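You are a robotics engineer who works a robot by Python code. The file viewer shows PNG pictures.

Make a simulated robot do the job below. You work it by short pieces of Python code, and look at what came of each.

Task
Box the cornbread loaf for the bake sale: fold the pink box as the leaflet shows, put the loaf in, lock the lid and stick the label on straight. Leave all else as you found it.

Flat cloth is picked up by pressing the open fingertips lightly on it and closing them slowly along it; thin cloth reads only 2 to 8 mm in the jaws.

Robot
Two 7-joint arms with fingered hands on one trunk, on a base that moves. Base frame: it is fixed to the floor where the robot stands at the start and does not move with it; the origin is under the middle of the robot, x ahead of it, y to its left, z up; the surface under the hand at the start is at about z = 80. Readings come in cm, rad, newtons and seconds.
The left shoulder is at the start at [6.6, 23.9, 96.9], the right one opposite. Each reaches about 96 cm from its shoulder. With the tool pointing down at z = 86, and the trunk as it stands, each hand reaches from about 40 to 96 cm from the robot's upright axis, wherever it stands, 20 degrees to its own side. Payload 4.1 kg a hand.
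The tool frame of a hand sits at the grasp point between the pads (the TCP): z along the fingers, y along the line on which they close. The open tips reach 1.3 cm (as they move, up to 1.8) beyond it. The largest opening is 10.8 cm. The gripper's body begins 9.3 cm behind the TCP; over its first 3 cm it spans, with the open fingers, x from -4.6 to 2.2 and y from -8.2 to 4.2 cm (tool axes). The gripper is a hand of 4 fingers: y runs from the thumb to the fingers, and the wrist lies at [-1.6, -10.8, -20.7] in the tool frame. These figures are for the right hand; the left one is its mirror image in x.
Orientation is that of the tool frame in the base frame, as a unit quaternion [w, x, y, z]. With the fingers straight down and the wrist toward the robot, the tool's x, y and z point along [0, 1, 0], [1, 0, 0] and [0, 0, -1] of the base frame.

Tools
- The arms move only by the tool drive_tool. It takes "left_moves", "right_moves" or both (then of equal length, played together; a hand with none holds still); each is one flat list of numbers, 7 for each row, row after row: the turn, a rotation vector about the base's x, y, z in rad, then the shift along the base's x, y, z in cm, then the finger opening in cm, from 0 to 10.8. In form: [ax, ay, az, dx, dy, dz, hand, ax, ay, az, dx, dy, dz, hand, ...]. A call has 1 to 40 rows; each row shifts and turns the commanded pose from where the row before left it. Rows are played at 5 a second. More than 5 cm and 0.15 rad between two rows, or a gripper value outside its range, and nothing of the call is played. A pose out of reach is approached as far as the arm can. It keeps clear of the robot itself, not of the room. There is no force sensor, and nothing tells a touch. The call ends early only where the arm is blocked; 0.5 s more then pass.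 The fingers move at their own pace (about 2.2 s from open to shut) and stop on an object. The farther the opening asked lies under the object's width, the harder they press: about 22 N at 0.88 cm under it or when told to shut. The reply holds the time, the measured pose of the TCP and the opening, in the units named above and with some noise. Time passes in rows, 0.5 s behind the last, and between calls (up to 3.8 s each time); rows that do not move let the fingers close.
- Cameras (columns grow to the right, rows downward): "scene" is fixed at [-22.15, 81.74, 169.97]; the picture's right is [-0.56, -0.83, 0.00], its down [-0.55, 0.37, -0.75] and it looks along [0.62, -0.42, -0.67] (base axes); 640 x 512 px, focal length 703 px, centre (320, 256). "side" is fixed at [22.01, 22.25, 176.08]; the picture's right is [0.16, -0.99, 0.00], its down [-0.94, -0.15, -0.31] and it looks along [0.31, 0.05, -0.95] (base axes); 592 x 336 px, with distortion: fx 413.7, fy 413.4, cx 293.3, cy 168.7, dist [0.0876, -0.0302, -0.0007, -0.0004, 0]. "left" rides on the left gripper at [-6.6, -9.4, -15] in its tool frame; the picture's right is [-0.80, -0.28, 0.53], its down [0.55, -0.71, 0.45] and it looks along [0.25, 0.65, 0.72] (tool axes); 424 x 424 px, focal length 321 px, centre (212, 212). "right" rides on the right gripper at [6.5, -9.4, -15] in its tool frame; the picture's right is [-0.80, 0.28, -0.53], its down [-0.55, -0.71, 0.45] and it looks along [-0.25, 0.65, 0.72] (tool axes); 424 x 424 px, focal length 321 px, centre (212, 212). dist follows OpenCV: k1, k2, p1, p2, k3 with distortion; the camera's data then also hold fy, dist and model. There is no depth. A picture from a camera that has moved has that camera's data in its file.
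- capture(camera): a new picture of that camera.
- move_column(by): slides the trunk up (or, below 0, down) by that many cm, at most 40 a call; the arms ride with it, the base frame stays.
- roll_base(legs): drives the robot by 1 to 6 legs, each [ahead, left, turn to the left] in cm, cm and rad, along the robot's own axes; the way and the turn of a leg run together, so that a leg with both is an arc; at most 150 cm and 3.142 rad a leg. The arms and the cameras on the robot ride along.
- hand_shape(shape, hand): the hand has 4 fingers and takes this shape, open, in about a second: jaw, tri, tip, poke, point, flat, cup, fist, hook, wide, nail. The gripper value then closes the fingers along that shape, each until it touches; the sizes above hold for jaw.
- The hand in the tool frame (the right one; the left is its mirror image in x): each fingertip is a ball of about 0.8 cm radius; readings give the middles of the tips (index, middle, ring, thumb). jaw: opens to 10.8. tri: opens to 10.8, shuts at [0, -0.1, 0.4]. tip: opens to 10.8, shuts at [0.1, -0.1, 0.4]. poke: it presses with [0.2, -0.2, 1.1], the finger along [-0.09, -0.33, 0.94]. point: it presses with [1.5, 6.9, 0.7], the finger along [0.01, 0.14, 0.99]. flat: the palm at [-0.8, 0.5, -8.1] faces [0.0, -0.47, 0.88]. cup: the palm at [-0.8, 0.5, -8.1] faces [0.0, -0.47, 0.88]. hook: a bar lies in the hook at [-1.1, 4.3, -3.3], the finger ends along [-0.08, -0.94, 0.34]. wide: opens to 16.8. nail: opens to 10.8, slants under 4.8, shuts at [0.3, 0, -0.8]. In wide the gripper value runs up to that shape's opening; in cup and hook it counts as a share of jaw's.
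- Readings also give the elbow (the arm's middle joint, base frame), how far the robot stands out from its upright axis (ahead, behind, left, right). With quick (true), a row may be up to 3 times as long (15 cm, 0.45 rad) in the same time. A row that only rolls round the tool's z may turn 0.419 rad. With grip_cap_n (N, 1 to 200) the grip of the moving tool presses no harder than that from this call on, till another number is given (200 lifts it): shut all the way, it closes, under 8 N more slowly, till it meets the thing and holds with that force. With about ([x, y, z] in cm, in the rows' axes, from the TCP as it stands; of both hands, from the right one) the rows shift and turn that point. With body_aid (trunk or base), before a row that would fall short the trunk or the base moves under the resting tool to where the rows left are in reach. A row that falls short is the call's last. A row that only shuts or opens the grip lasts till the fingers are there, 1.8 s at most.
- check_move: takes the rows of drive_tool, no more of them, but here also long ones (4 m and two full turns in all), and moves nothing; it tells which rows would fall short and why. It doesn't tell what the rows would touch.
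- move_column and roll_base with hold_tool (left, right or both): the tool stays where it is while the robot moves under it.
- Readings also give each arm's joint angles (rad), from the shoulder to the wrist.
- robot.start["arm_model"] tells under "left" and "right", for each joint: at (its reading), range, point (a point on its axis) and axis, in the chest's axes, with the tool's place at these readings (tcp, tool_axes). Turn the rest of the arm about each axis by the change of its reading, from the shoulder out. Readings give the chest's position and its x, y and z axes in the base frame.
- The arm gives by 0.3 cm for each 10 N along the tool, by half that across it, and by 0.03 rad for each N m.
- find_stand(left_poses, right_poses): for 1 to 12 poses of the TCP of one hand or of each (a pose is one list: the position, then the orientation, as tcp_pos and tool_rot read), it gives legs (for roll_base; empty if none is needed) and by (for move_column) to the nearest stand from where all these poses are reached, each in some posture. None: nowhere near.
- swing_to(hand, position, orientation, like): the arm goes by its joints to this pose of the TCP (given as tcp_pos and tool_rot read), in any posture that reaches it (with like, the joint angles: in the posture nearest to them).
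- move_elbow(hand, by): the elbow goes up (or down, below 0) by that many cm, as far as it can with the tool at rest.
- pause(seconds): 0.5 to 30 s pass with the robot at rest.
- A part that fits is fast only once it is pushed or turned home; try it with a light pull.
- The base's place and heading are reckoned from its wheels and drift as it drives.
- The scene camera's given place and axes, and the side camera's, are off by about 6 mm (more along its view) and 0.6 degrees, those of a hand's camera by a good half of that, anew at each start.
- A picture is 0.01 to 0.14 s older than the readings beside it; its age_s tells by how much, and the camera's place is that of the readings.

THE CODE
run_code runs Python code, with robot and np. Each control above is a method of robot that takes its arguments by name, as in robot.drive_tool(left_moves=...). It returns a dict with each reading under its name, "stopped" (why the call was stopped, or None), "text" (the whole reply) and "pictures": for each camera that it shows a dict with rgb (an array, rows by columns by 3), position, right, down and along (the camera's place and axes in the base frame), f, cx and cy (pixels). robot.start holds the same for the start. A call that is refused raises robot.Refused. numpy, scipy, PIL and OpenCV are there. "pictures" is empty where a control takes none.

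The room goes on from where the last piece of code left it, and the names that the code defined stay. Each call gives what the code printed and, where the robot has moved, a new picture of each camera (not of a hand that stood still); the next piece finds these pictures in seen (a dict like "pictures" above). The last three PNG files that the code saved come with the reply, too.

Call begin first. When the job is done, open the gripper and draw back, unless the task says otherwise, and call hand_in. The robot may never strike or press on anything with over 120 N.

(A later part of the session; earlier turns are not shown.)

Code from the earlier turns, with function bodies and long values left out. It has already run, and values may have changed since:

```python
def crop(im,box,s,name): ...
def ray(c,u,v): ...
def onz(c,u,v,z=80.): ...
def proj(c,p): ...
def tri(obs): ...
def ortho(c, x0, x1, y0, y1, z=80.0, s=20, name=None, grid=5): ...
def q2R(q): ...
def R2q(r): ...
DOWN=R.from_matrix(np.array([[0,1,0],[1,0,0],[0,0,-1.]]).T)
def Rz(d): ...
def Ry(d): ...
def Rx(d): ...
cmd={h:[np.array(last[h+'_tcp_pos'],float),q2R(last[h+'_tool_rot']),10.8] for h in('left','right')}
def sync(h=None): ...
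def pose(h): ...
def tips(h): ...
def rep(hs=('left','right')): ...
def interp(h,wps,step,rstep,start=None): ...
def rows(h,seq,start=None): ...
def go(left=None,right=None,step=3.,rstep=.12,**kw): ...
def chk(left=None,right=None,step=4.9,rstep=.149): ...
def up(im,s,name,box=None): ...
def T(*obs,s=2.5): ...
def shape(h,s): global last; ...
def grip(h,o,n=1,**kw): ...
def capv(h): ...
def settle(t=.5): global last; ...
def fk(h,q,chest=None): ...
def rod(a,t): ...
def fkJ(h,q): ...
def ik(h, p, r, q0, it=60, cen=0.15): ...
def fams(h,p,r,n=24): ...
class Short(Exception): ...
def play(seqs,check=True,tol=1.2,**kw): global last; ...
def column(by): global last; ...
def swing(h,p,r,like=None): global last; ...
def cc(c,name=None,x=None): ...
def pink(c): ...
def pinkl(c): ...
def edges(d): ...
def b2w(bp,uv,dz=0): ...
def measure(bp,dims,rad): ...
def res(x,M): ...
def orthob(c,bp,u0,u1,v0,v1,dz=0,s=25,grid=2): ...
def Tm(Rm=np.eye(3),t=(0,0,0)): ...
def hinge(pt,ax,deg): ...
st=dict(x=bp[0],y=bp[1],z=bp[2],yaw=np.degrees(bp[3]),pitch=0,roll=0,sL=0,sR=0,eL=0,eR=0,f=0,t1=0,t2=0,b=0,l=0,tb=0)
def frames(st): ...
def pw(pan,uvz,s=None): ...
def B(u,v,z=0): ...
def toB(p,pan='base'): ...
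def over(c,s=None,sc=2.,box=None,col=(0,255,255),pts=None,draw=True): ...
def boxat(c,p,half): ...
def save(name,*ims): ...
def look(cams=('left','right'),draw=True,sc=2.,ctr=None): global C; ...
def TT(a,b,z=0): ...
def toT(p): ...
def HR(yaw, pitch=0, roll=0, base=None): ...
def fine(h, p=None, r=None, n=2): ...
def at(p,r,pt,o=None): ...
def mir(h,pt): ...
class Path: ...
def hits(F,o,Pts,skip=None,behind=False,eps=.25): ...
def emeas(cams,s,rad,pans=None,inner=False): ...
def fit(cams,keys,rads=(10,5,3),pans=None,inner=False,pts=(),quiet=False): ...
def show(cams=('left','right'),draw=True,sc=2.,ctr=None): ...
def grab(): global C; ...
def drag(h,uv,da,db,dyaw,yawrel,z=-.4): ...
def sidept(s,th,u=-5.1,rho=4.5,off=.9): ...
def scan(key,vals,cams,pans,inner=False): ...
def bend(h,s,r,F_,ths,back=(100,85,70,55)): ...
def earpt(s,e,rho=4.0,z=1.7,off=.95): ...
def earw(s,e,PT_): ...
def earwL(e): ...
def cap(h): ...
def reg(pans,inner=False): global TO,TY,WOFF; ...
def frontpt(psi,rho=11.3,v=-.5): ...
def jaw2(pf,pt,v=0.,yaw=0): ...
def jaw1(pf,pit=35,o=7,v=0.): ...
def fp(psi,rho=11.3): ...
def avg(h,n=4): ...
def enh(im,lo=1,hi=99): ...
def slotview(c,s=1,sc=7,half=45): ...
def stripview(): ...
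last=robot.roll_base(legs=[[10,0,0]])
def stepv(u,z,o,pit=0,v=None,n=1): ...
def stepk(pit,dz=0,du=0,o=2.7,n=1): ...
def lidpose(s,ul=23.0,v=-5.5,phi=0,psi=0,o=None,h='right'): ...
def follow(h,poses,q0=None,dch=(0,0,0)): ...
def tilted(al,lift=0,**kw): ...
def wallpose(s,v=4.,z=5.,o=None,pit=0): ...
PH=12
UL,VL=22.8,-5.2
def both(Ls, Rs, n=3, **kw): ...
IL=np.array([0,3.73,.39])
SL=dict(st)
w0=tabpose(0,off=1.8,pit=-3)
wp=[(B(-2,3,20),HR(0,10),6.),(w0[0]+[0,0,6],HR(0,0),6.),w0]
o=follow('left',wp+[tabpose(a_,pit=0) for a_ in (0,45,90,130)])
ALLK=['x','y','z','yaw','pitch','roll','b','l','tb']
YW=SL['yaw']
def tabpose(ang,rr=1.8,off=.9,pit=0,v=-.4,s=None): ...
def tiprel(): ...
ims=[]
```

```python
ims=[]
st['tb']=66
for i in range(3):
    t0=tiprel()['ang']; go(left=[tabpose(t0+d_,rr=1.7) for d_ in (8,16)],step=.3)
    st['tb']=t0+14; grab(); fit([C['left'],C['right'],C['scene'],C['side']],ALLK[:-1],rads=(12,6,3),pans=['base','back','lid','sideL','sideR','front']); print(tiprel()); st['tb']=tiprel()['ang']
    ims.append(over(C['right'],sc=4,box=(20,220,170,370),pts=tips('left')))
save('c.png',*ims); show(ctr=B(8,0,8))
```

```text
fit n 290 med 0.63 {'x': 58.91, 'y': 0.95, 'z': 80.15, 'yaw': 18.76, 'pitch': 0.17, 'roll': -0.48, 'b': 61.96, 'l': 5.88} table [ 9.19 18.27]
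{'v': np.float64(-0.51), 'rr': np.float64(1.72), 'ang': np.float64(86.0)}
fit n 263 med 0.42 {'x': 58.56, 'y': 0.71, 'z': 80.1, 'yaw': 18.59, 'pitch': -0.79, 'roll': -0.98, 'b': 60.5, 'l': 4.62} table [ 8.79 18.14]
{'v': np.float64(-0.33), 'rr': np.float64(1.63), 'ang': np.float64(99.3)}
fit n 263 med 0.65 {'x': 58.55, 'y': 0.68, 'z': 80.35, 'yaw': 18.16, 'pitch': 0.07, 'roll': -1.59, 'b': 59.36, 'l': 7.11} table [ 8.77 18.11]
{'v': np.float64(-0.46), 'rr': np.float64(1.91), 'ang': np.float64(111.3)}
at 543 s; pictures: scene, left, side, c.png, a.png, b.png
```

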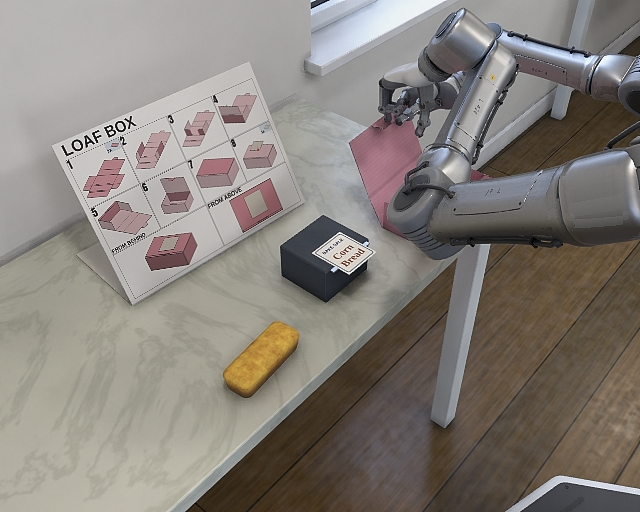

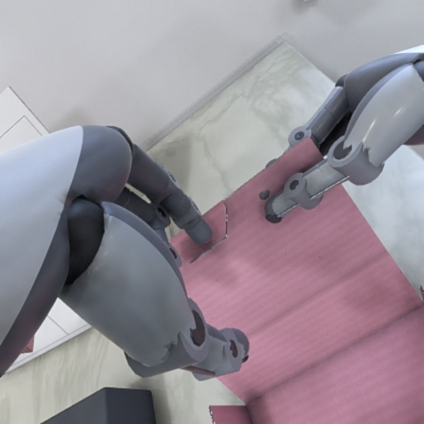

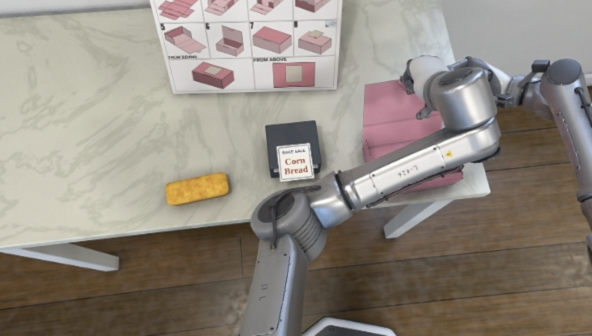

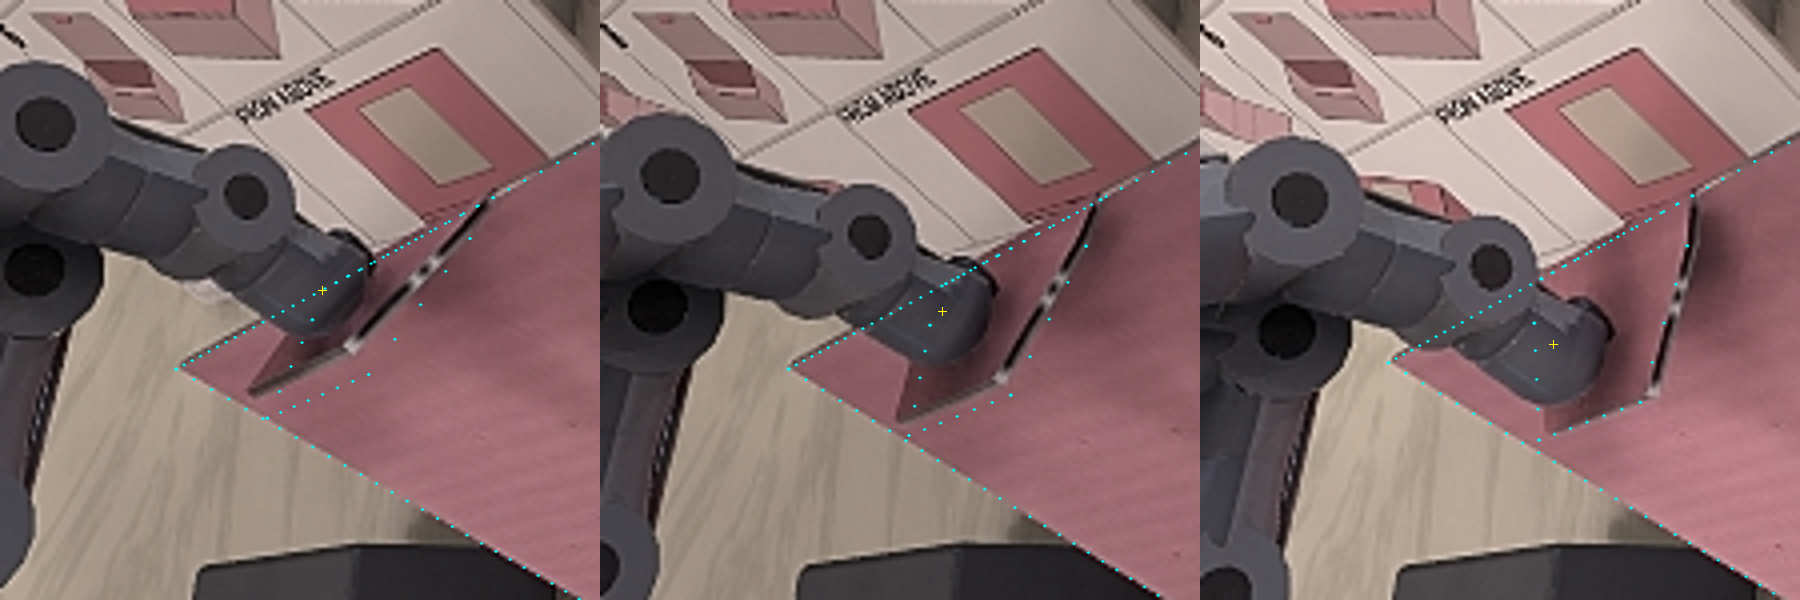

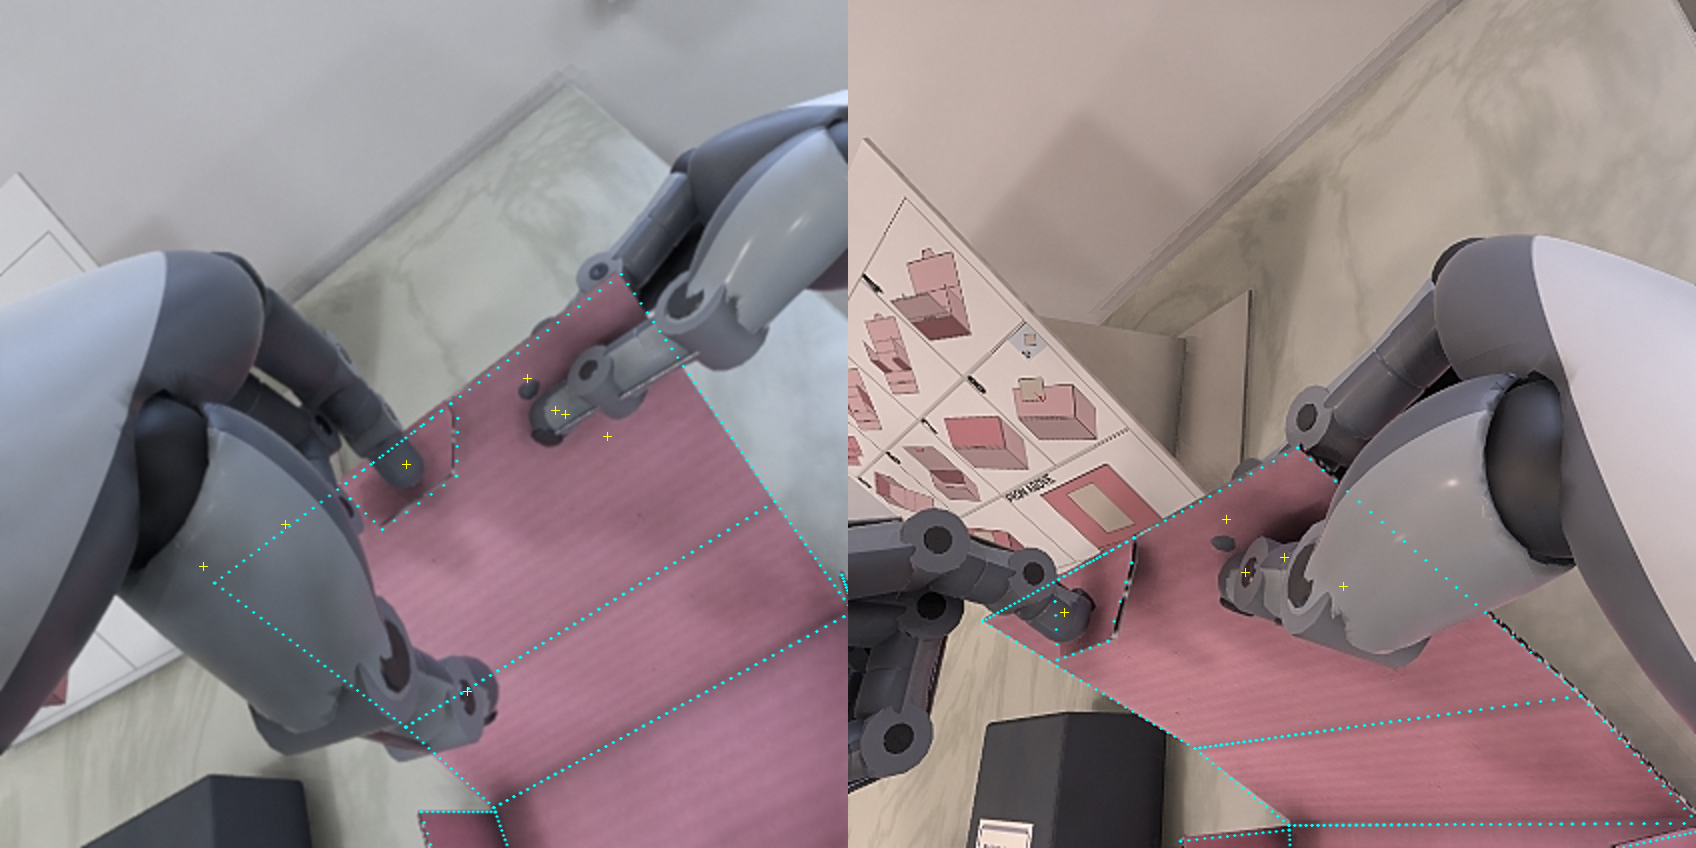

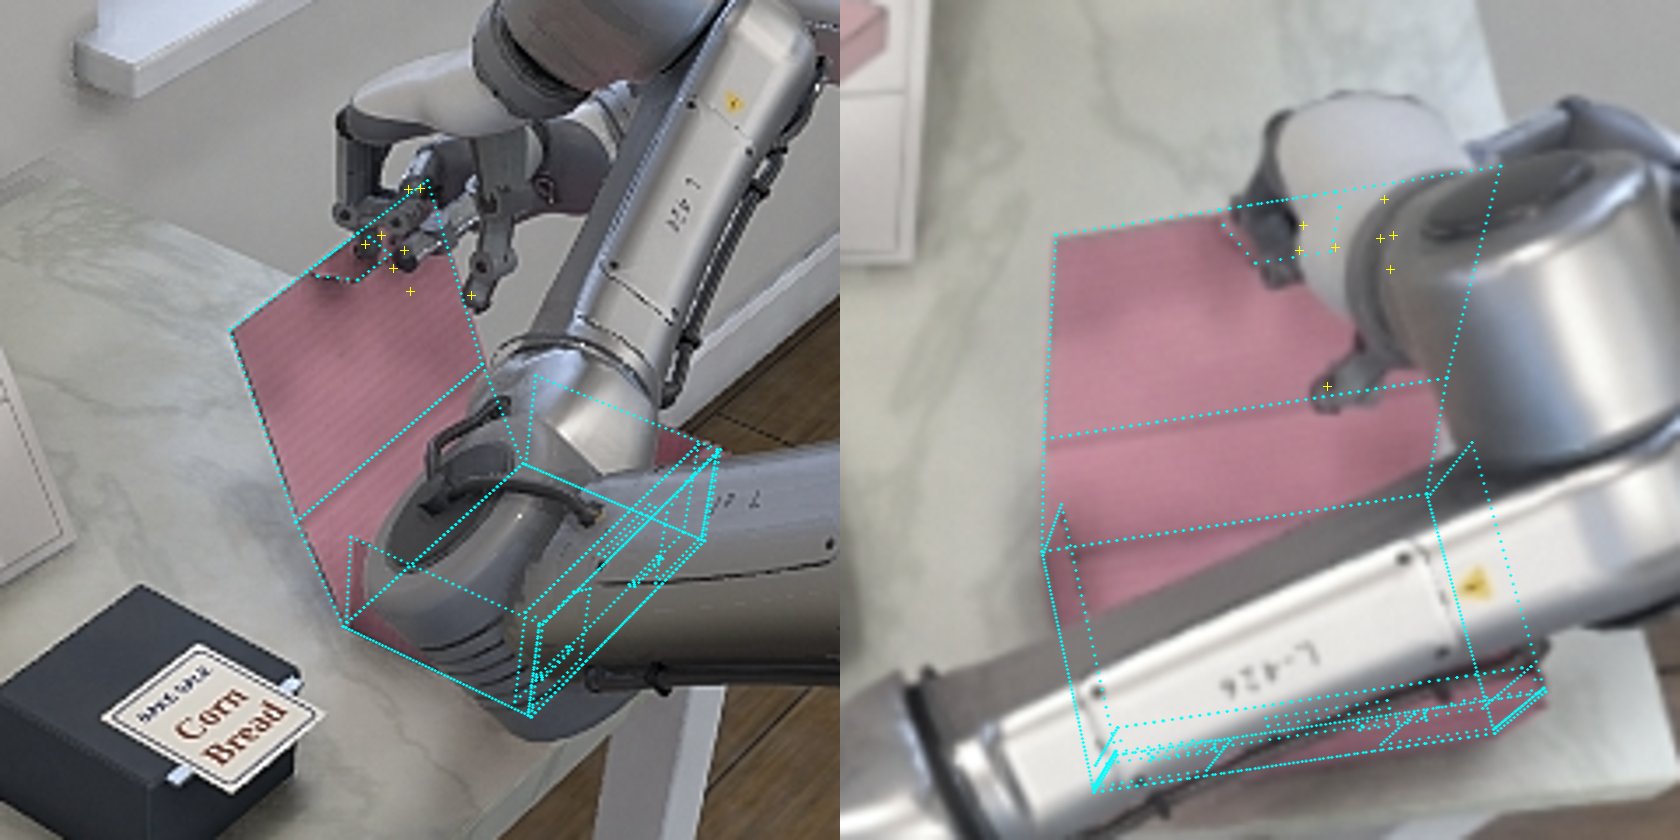

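```python
ims=[]
PN=['base','back','lid','sideL','sideR','front']
t0=tiprel()['ang']; go(left=[tabpose(t0+d_,rr=1.85) for d_ in (8,16)],step=.3)
st['tb']=t0+14; grab(); fit([C['left'],C['right'],C['scene'],C['side']],ALLK[:-1],rads=(12,6,3),pans=PN); print(tiprel()); st['tb']=tiprel()['ang']
ims.append(over(C['right'],sc=6,box=(20,220,170,370),pts=tips('left')))
go(left=[tabpose(a_,rr=1.9) for a_ in (110,95,80)]+[tabpose(75,rr=2.6,off=2.2)],step=.4)
st['tb']=82; grab(); fit([C['left'],C['right'],C['scene'],C['side']],ALLK[:-1],rads=(12,6,3),pans=PN)
ims.append(over(C['right'],sc=6,box=(20,220,170,370),pts=tips('left')))
save('c.png',*ims); show(ctr=B(8,0,8))
```

```text
fit n 253 med 0.63 {'x': 58.27, 'y': 0.84, 'z': 80.3, 'yaw': 16.01, 'pitch': -1.54, 'roll': -2.62, 'b': 58.25, 'l': 3.3} table [ 8.55 18.35]
{'v': np.float64(-0.36), 'rr': np.float64(2.31), 'ang': np.float64(118.0)}
fit n 300 med 0.30 {'x': 58.03, 'y': 0.96, 'z': 80.36, 'yaw': 17.29, 'pitch': -2.13, 'roll': -0.79, 'b': 56.31, 'l': 4.43} table [ 8.34 18.53]
at 548 s; pictures: scene, left, side, c.png, a.png, b.png
```

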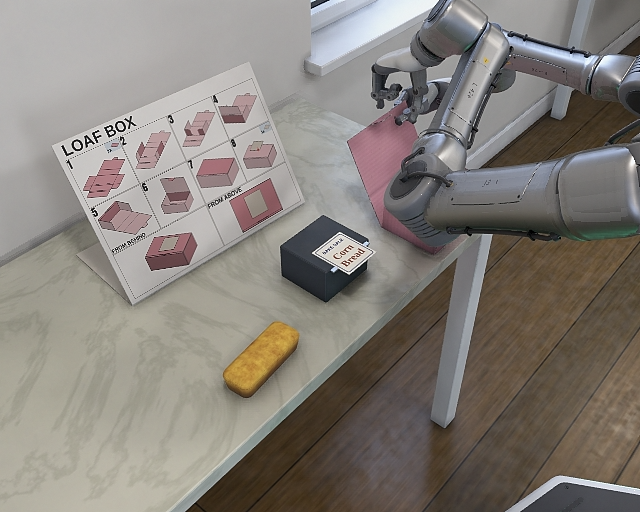

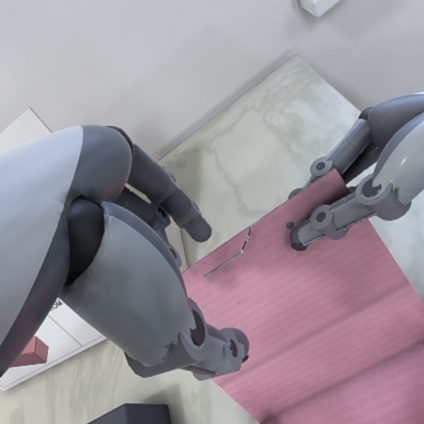

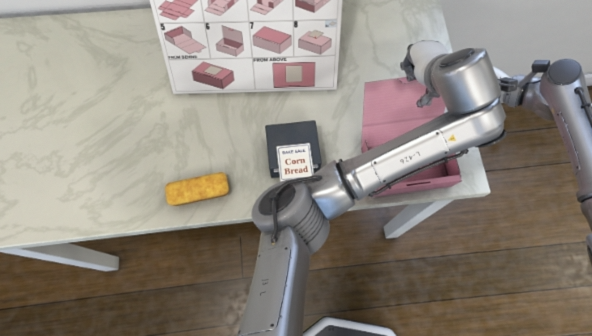

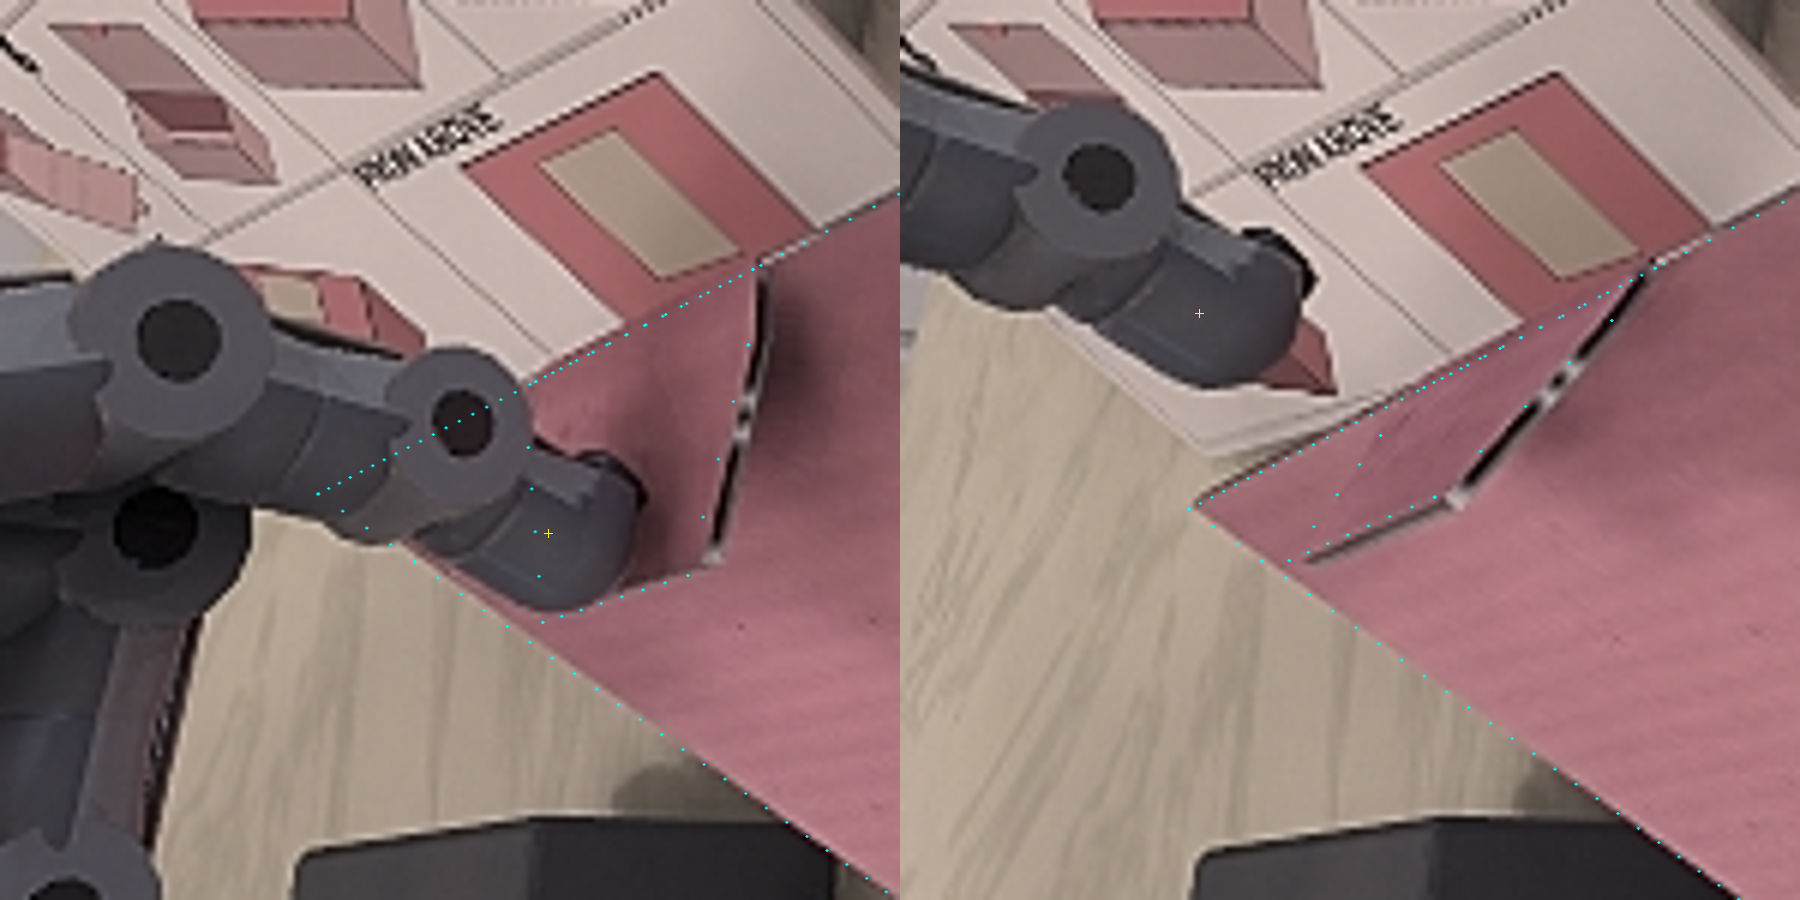

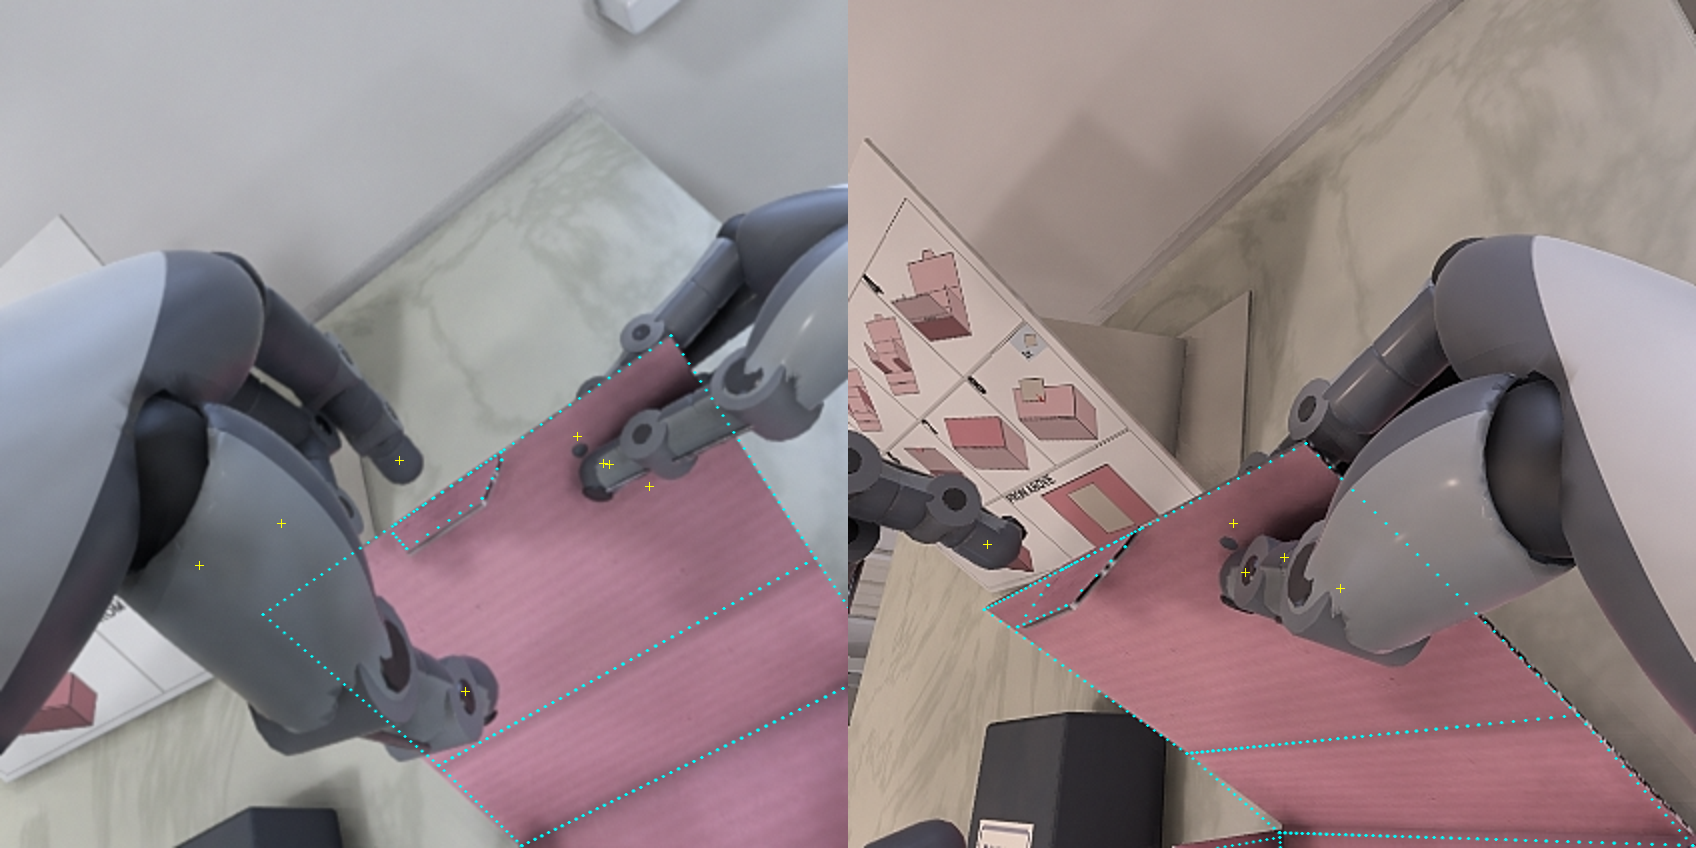

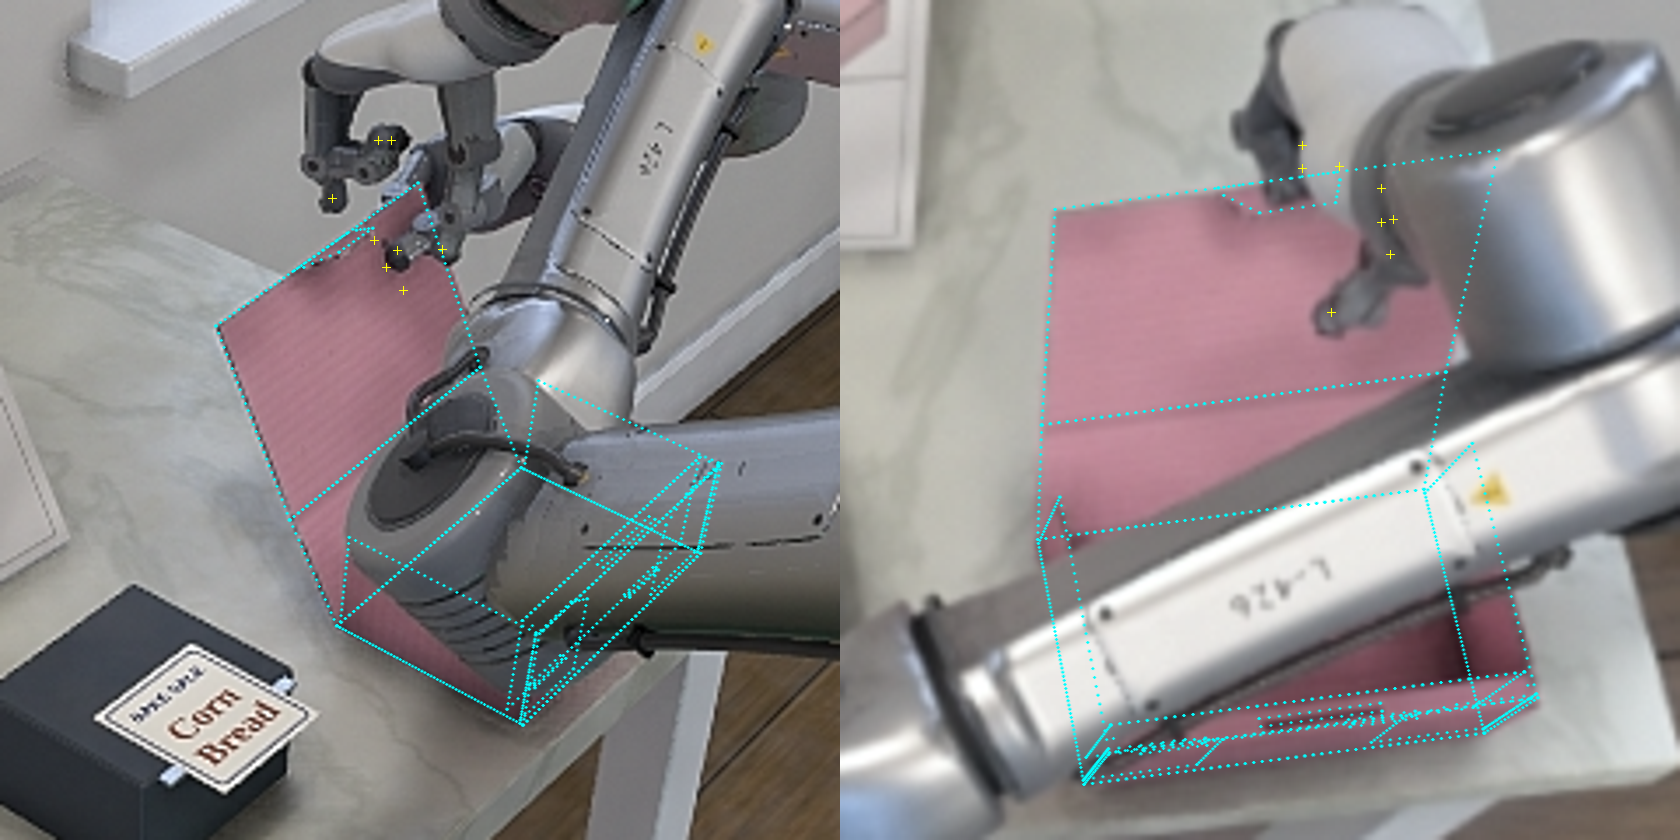

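```python
go(left=[(cmd['left'][0]+[0,0,4],None,6.)])
grip('right',3.5,2)
st.update(pitch=0,roll=0,z=80.17,b=57,l=2)
p,r_,_=cmd['right']
go(right=[(p+r_.apply([0,0,-8]),r_,3.5)],step=1.5)
go(left=[(np.array([60,12,104.]),HR(0,8),6.),(np.array([47,45,100.]),Rz(20)*Ry(-5)*DOWN,6.)],step=3.5)
shape('left','jaw'); grip('left',8.5,2)
rep(); grab(); fit([C['right'],C['scene'],C['side']],['x','y','yaw','b','l'],rads=(12,6,3),pans=PN)
show(ctr=B(5,0,6)); print(last['left_elbow'])
lc=np.array([44.5,49,82])
save('c.png',over(C['scene'],sc=8,box=boxat(C['scene'],lc,55),draw=False),over(C['side'],sc=10,box=boxat(C['side'],lc,44),draw=False)); print(boxat(C['scene'],lc,55),boxat(C['side'],lc,44))
```

```text
Traceback (most recent call last):
  File "code87", line 5, in <module>
    go(right=[(p+r_.apply([0,0,-8]),r_,3.5)],step=1.5)
    ~~^^^^^^^^^^^^^^^^^^^^^^^^^^^^^^^^^^^^^^^^^^^^^^^^
  File "code3", line 52, in go
    return play(s,**kw)
  File "code12", line 11, in play
    if 'every row is in reach' not in r['text']: raise Short('CHECK: '+r['text'])
                                                 ^^^^^^^^^^^^^^^^^^^^^^^^^^^^^^^^
Short: CHECK: right hand would fall short: row 4, 5 (row 4: the arm is stretched; short by 1.6 cm and 0.0 rad; the last pose is in reach with the trunk moved by -5.0 cm; with body_aid the robot looks for a place from which the rows are in reach)
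right fingertips at the last pose, as now bent (base frame): [[78.1, -6.2, 96.1], [77.5, -6.7, 94.4], [77.2, -7.6, 92.9], [73.2, -7.7, 97.1]]
at 551 s; pictures: scene, right, left, side
```

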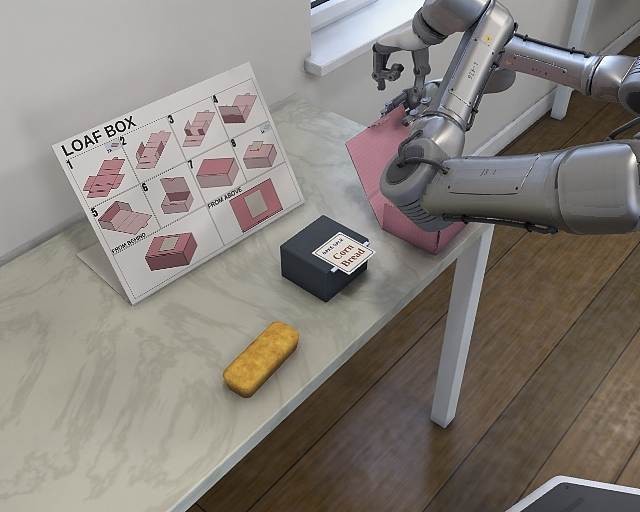

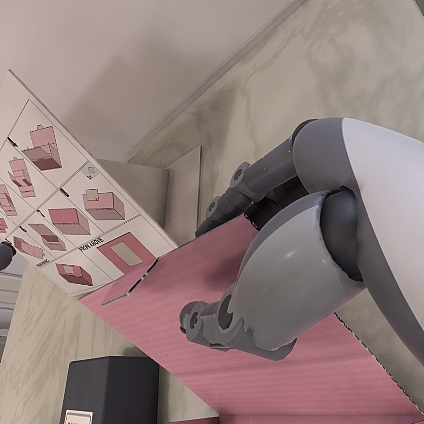

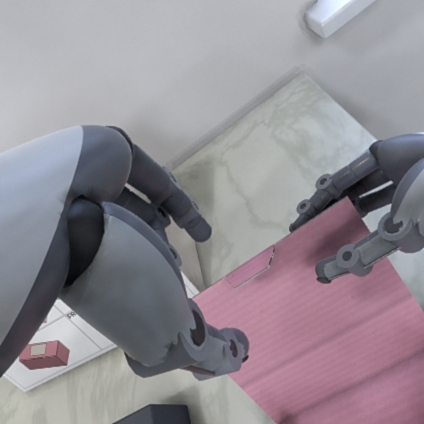

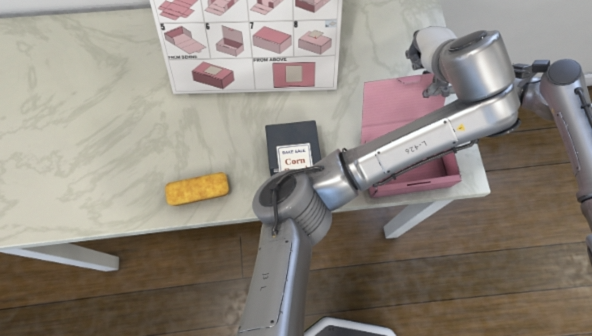

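```python
grip('right',5,1)
grab(); fit([C['left'],C['right'],C['scene'],C['side']],['x','y','yaw','b','l'],rads=(16,10,6,3),pans=PN)
p,r_,_=cmd['right']; r2=r_*Ry(25)
print(r_.apply([0,0,1]),r2.apply([0,0,1]), (r_*Ry(-25)).apply([0,0,1]))
s1=dict(st); s1['b']+=1
go(right=[lidpose(s1,ul=22,v=-8,phi=-3,o=5.),lidpose(s1,ul=21.5,v=-13,phi=-15,o=5.)],step=1.2,rstep=.06)
go(right=[(B(6,-18,18),HR(55,35),5.)],step=2.5,rstep=.1)
go(left=[(np.array([60,12,104.]),HR(0,8),6.),(np.array([47,45,100.]),Rz(20)*Ry(-5)*DOWN,6.)],step=3.5)
shape('left','jaw'); grip('left',8.5,2)
rep(); grab(); fit([C['right'],C['scene'],C['side']],['x','y','yaw','b','l'],rads=(12,6,3),pans=PN)
show(ctr=B(5,0,6)); print(last['left_elbow'])
lc=np.array([44.5,49,82])
save('c.png',over(C['scene'],sc=8,box=boxat(C['scene'],lc,55),draw=False),over(C['side'],sc=10,box=boxat(C['side'],lc,44),draw=False)); print(boxat(C['scene'],lc,55),boxat(C['side'],lc,44))
```

```text
fit n 333 med 0.37 {'x': 57.9, 'y': 0.88, 'yaw': 17.73, 'b': 55.42, 'l': 5.59} table [ 8.2  18.49]
[-0.3   0.93 -0.19] [-0.14  0.97  0.21] [-0.41  0.72 -0.55]
Traceback (most recent call last):
  File "code88", line 6, in <module>
    go(right=[lidpose(s1,ul=22,v=-8,phi=-3,o=5.),lidpose(s1,ul=21.5,v=-13,phi=-15,o=5.)],step=1.2,rstep=.06)
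    ~~^^^^^^^^^^^^^^^^^^^^^^^^^^^^^^^^^^^^^^^^^^^^^^^^^^^^^^^^^^^^^^^^^^^^^^^^^^^^^^^^^^^^^^^^^^^^^^^^^^^^^^
  File "code3", line 52, in go
    return play(s,**kw)
  File "code12", line 11, in play
    if 'every row is in reach' not in r['text']: raise Short('CHECK: '+r['text'])
                                                 ^^^^^^^^^^^^^^^^^^^^^^^^^^^^^^^^
Short: CHECK: right hand would fall short: row 2, 3, 4, 5, 6, 8, 9, 10 (row 2: the arm is stretched; short by 0.6 cm and 0.052 rad; the last pose is in reach with the trunk moved by -10.0 cm; with body_aid the robot looks for a place from which the rows are in reach)
right fingertips at the last pose, as now bent (base frame): [[78.4, -6.5, 92.4], [77.4, -6.2, 90.8], [76.6, -6.4, 89.1], [72.2, -8.2, 94.4]]
at 552 s; pictures: scene, right, side
```

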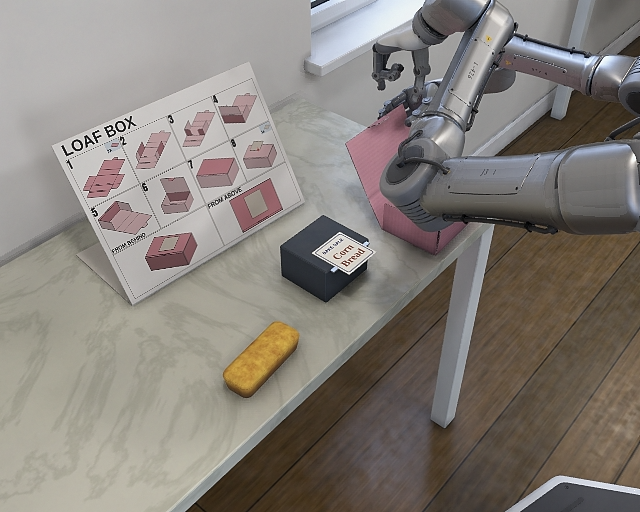

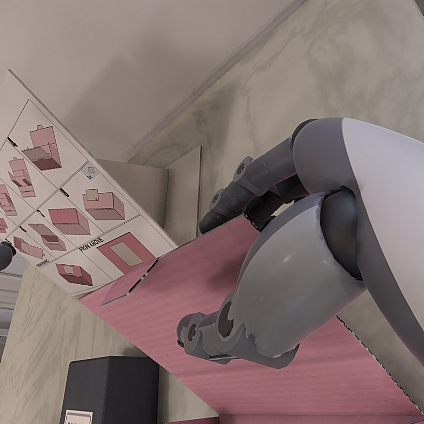

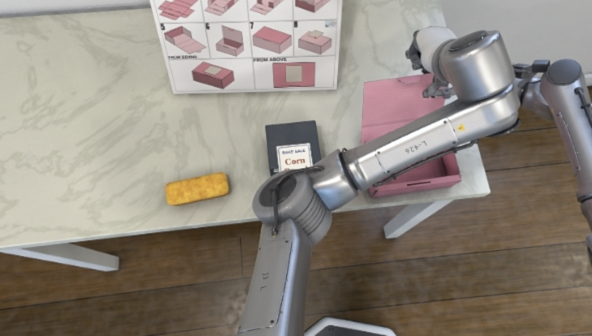

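```python
go(left=[(np.array([60,12,104.]),HR(0,12),6.),(np.array([48,45,98.]),Rz(20)*Ry(-20)*DOWN,6.)],step=3.5)
print(last['left_elbow']); rep()
last=robot.move_column(by=-7,hold_tool='both'); print(last['stopped']); sync(); rep()
cmd['right'][2]=5.; cmd['left'][2]=6.
go(right=[lidpose(s1,ul=22.5,v=-8,phi=8,psi=0,o=5.),lidpose(s1,ul=22,v=-12.5,phi=0,o=5.)],step=1.2,rstep=.06)
go(right=[(B(6,-18,18),HR(55,35),5.)],step=2.5,rstep=.1)
column(7)
go(left=[(np.array([46,47,96.]),Rz(20)*Ry(-5)*DOWN,6.)],step=3.5)
shape('left','jaw'); grip('left',8.5,2)
rep(); grab(); fit([C['right'],C['scene'],C['side']],['x','y','yaw','b','l'],rads=(12,6,3),pans=PN)
show(ctr=B(5,0,6)); print(last['left_elbow'])
lc=np.array([44.5,49,82])
save('c.png',over(C['scene'],sc=8,box=boxat(C['scene'],lc,55),draw=False),over(C['side'],sc=10,box=boxat(C['side'],lc,44),draw=False)); print(boxat(C['scene'],lc,55),boxat(C['side'],lc,44))
```

```text
[1.39, 56.18, 108.97]
left pos [47.98 44.77 98.  ] err [-0.02 -0.23  0.  ] rerr [-0.09 -0.04  0.25] open 6.25 j [-0.1   1.01 -0.3   2.24 -0.01 -1.17  1.21]
right pos [73.37  0.14 94.83] err [-0.06 -0.11 -0.  ] rerr [0.23 0.08 0.13] open 4.82 j [ 0.99  0.23 -0.33  0.62  1.67 -1.03  0.39]
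None
left pos [47.88 44.79 98.09] err [0. 0. 0.] rerr [0. 0. 0.] open 6.25 j [-0.04  1.13 -0.22  2.36  0.16 -1.29  1.22]
right pos [73.19  0.3  94.86] err [0. 0. 0.] rerr [0. 0. 0.] open 4.82 j [ 0.94  0.34 -0.42  0.97  1.62 -1.    0.7 ]
Traceback (most recent call last):
  File "code89", line 5, in <module>
    go(right=[lidpose(s1,ul=22.5,v=-8,phi=8,psi=0,o=5.),lidpose(s1,ul=22,v=-12.5,phi=0,o=5.)],step=1.2,rstep=.06)
    ~~^^^^^^^^^^^^^^^^^^^^^^^^^^^^^^^^^^^^^^^^^^^^^^^^^^^^^^^^^^^^^^^^^^^^^^^^^^^^^^^^^^^^^^^^^^^^^^^^^^^^^^^^^^^
  File "code3", line 52, in go
    return play(s,**kw)
  File "code12", line 11, in play
    if 'every row is in reach' not in r['text']: raise Short('CHECK: '+r['text'])
                                                 ^^^^^^^^^^^^^^^^^^^^^^^^^^^^^^^^
Short: CHECK: right hand would fall short: row 5, 6 (row 5: the arm is stretched; short by 1.4 cm and 0.035 rad; the last pose is in reach with the trunk moved by -5.0 cm; with body_aid the robot looks for a place from which the rows are in reach)
right fingertips at the last pose, as now bent (base frame): [[78.6, -5.8, 92.8], [77.8, -6.0, 91.1], [77.1, -6.7, 89.5], [72.6, -7.8, 94.8]]
at 557 s; pictures: scene, left, side
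```

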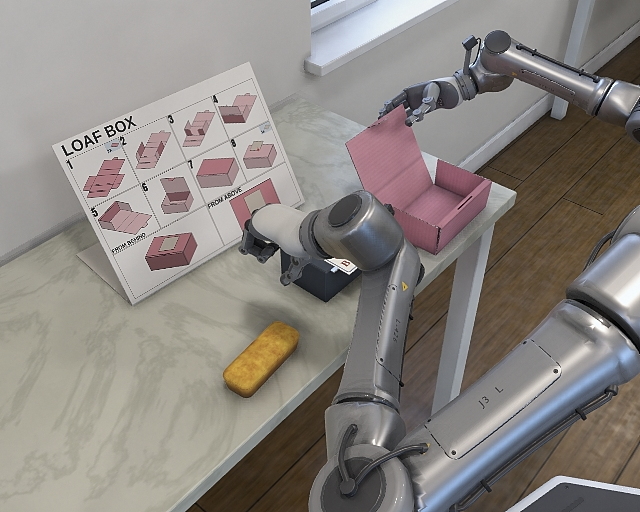

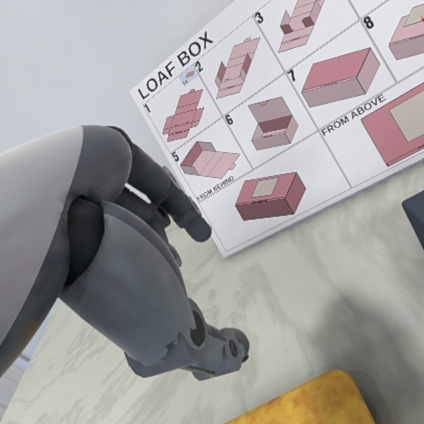

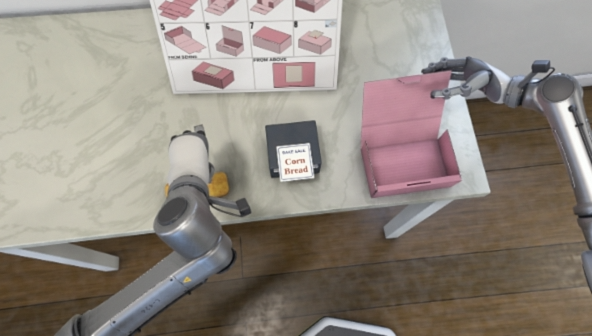

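```python
grip('right',6.5,1)
p,r_,_=cmd['right']; vv=B(0,1,0)-B(0,0,0); uu=B(1,0,0)-B(0,0,0)
go(right=[(p-3*vv,Rz(-8)*r_,6.5),(p-7*vv-.3*uu,Rz(-20)*r_,6.5)],step=1.2,rstep=.06)
print(toB(tips('right')))
go(right=[(B(6,-18,18),HR(55,35),5.)],step=2.5,rstep=.1)
column(7)
go(left=[(np.array([45,47,94.]),Rz(20)*Ry(0)*DOWN,6.)],step=3.5)
shape('left','jaw'); grip('left',8.5,2)
rep(); grab(); fit([C['right'],C['scene'],C['side']],['x','y','yaw','b','l'],rads=(12,6,3),pans=PN)
show(ctr=B(5,0,6)); print(last['left_elbow'])
```

```text
[[ 17.91 -13.62  13.83]
 [ 17.01 -13.71  12.06]
 [ 16.18 -14.12  10.54]
 [ 10.53 -10.63  15.67]]
left pos [44.67 46.78 94.16] err [-0.33 -0.22  0.16] rerr [ 0.09 -0.07 -0.3 ] open 8.25 j [-0.06  1.16 -0.29  2.21  0.46 -1.23  1.13]
right pos [ 69.24 -14.76 105.04] err [-0.04 -0.04  0.03] rerr [0. 0. 0.] open 5.02 j [ 0.78  0.6  -0.27  1.35  1.76 -1.15 -0.94]
fit n 457 med 0.36 {'x': 57.91, 'y': 0.94, 'yaw': 17.39, 'b': 55.02, 'l': 6.68} table [ 8.23 18.54]
[2.8, 59.06, 113.84]
at 571 s; pictures: scene, right, left, side, a.png, b.png
```

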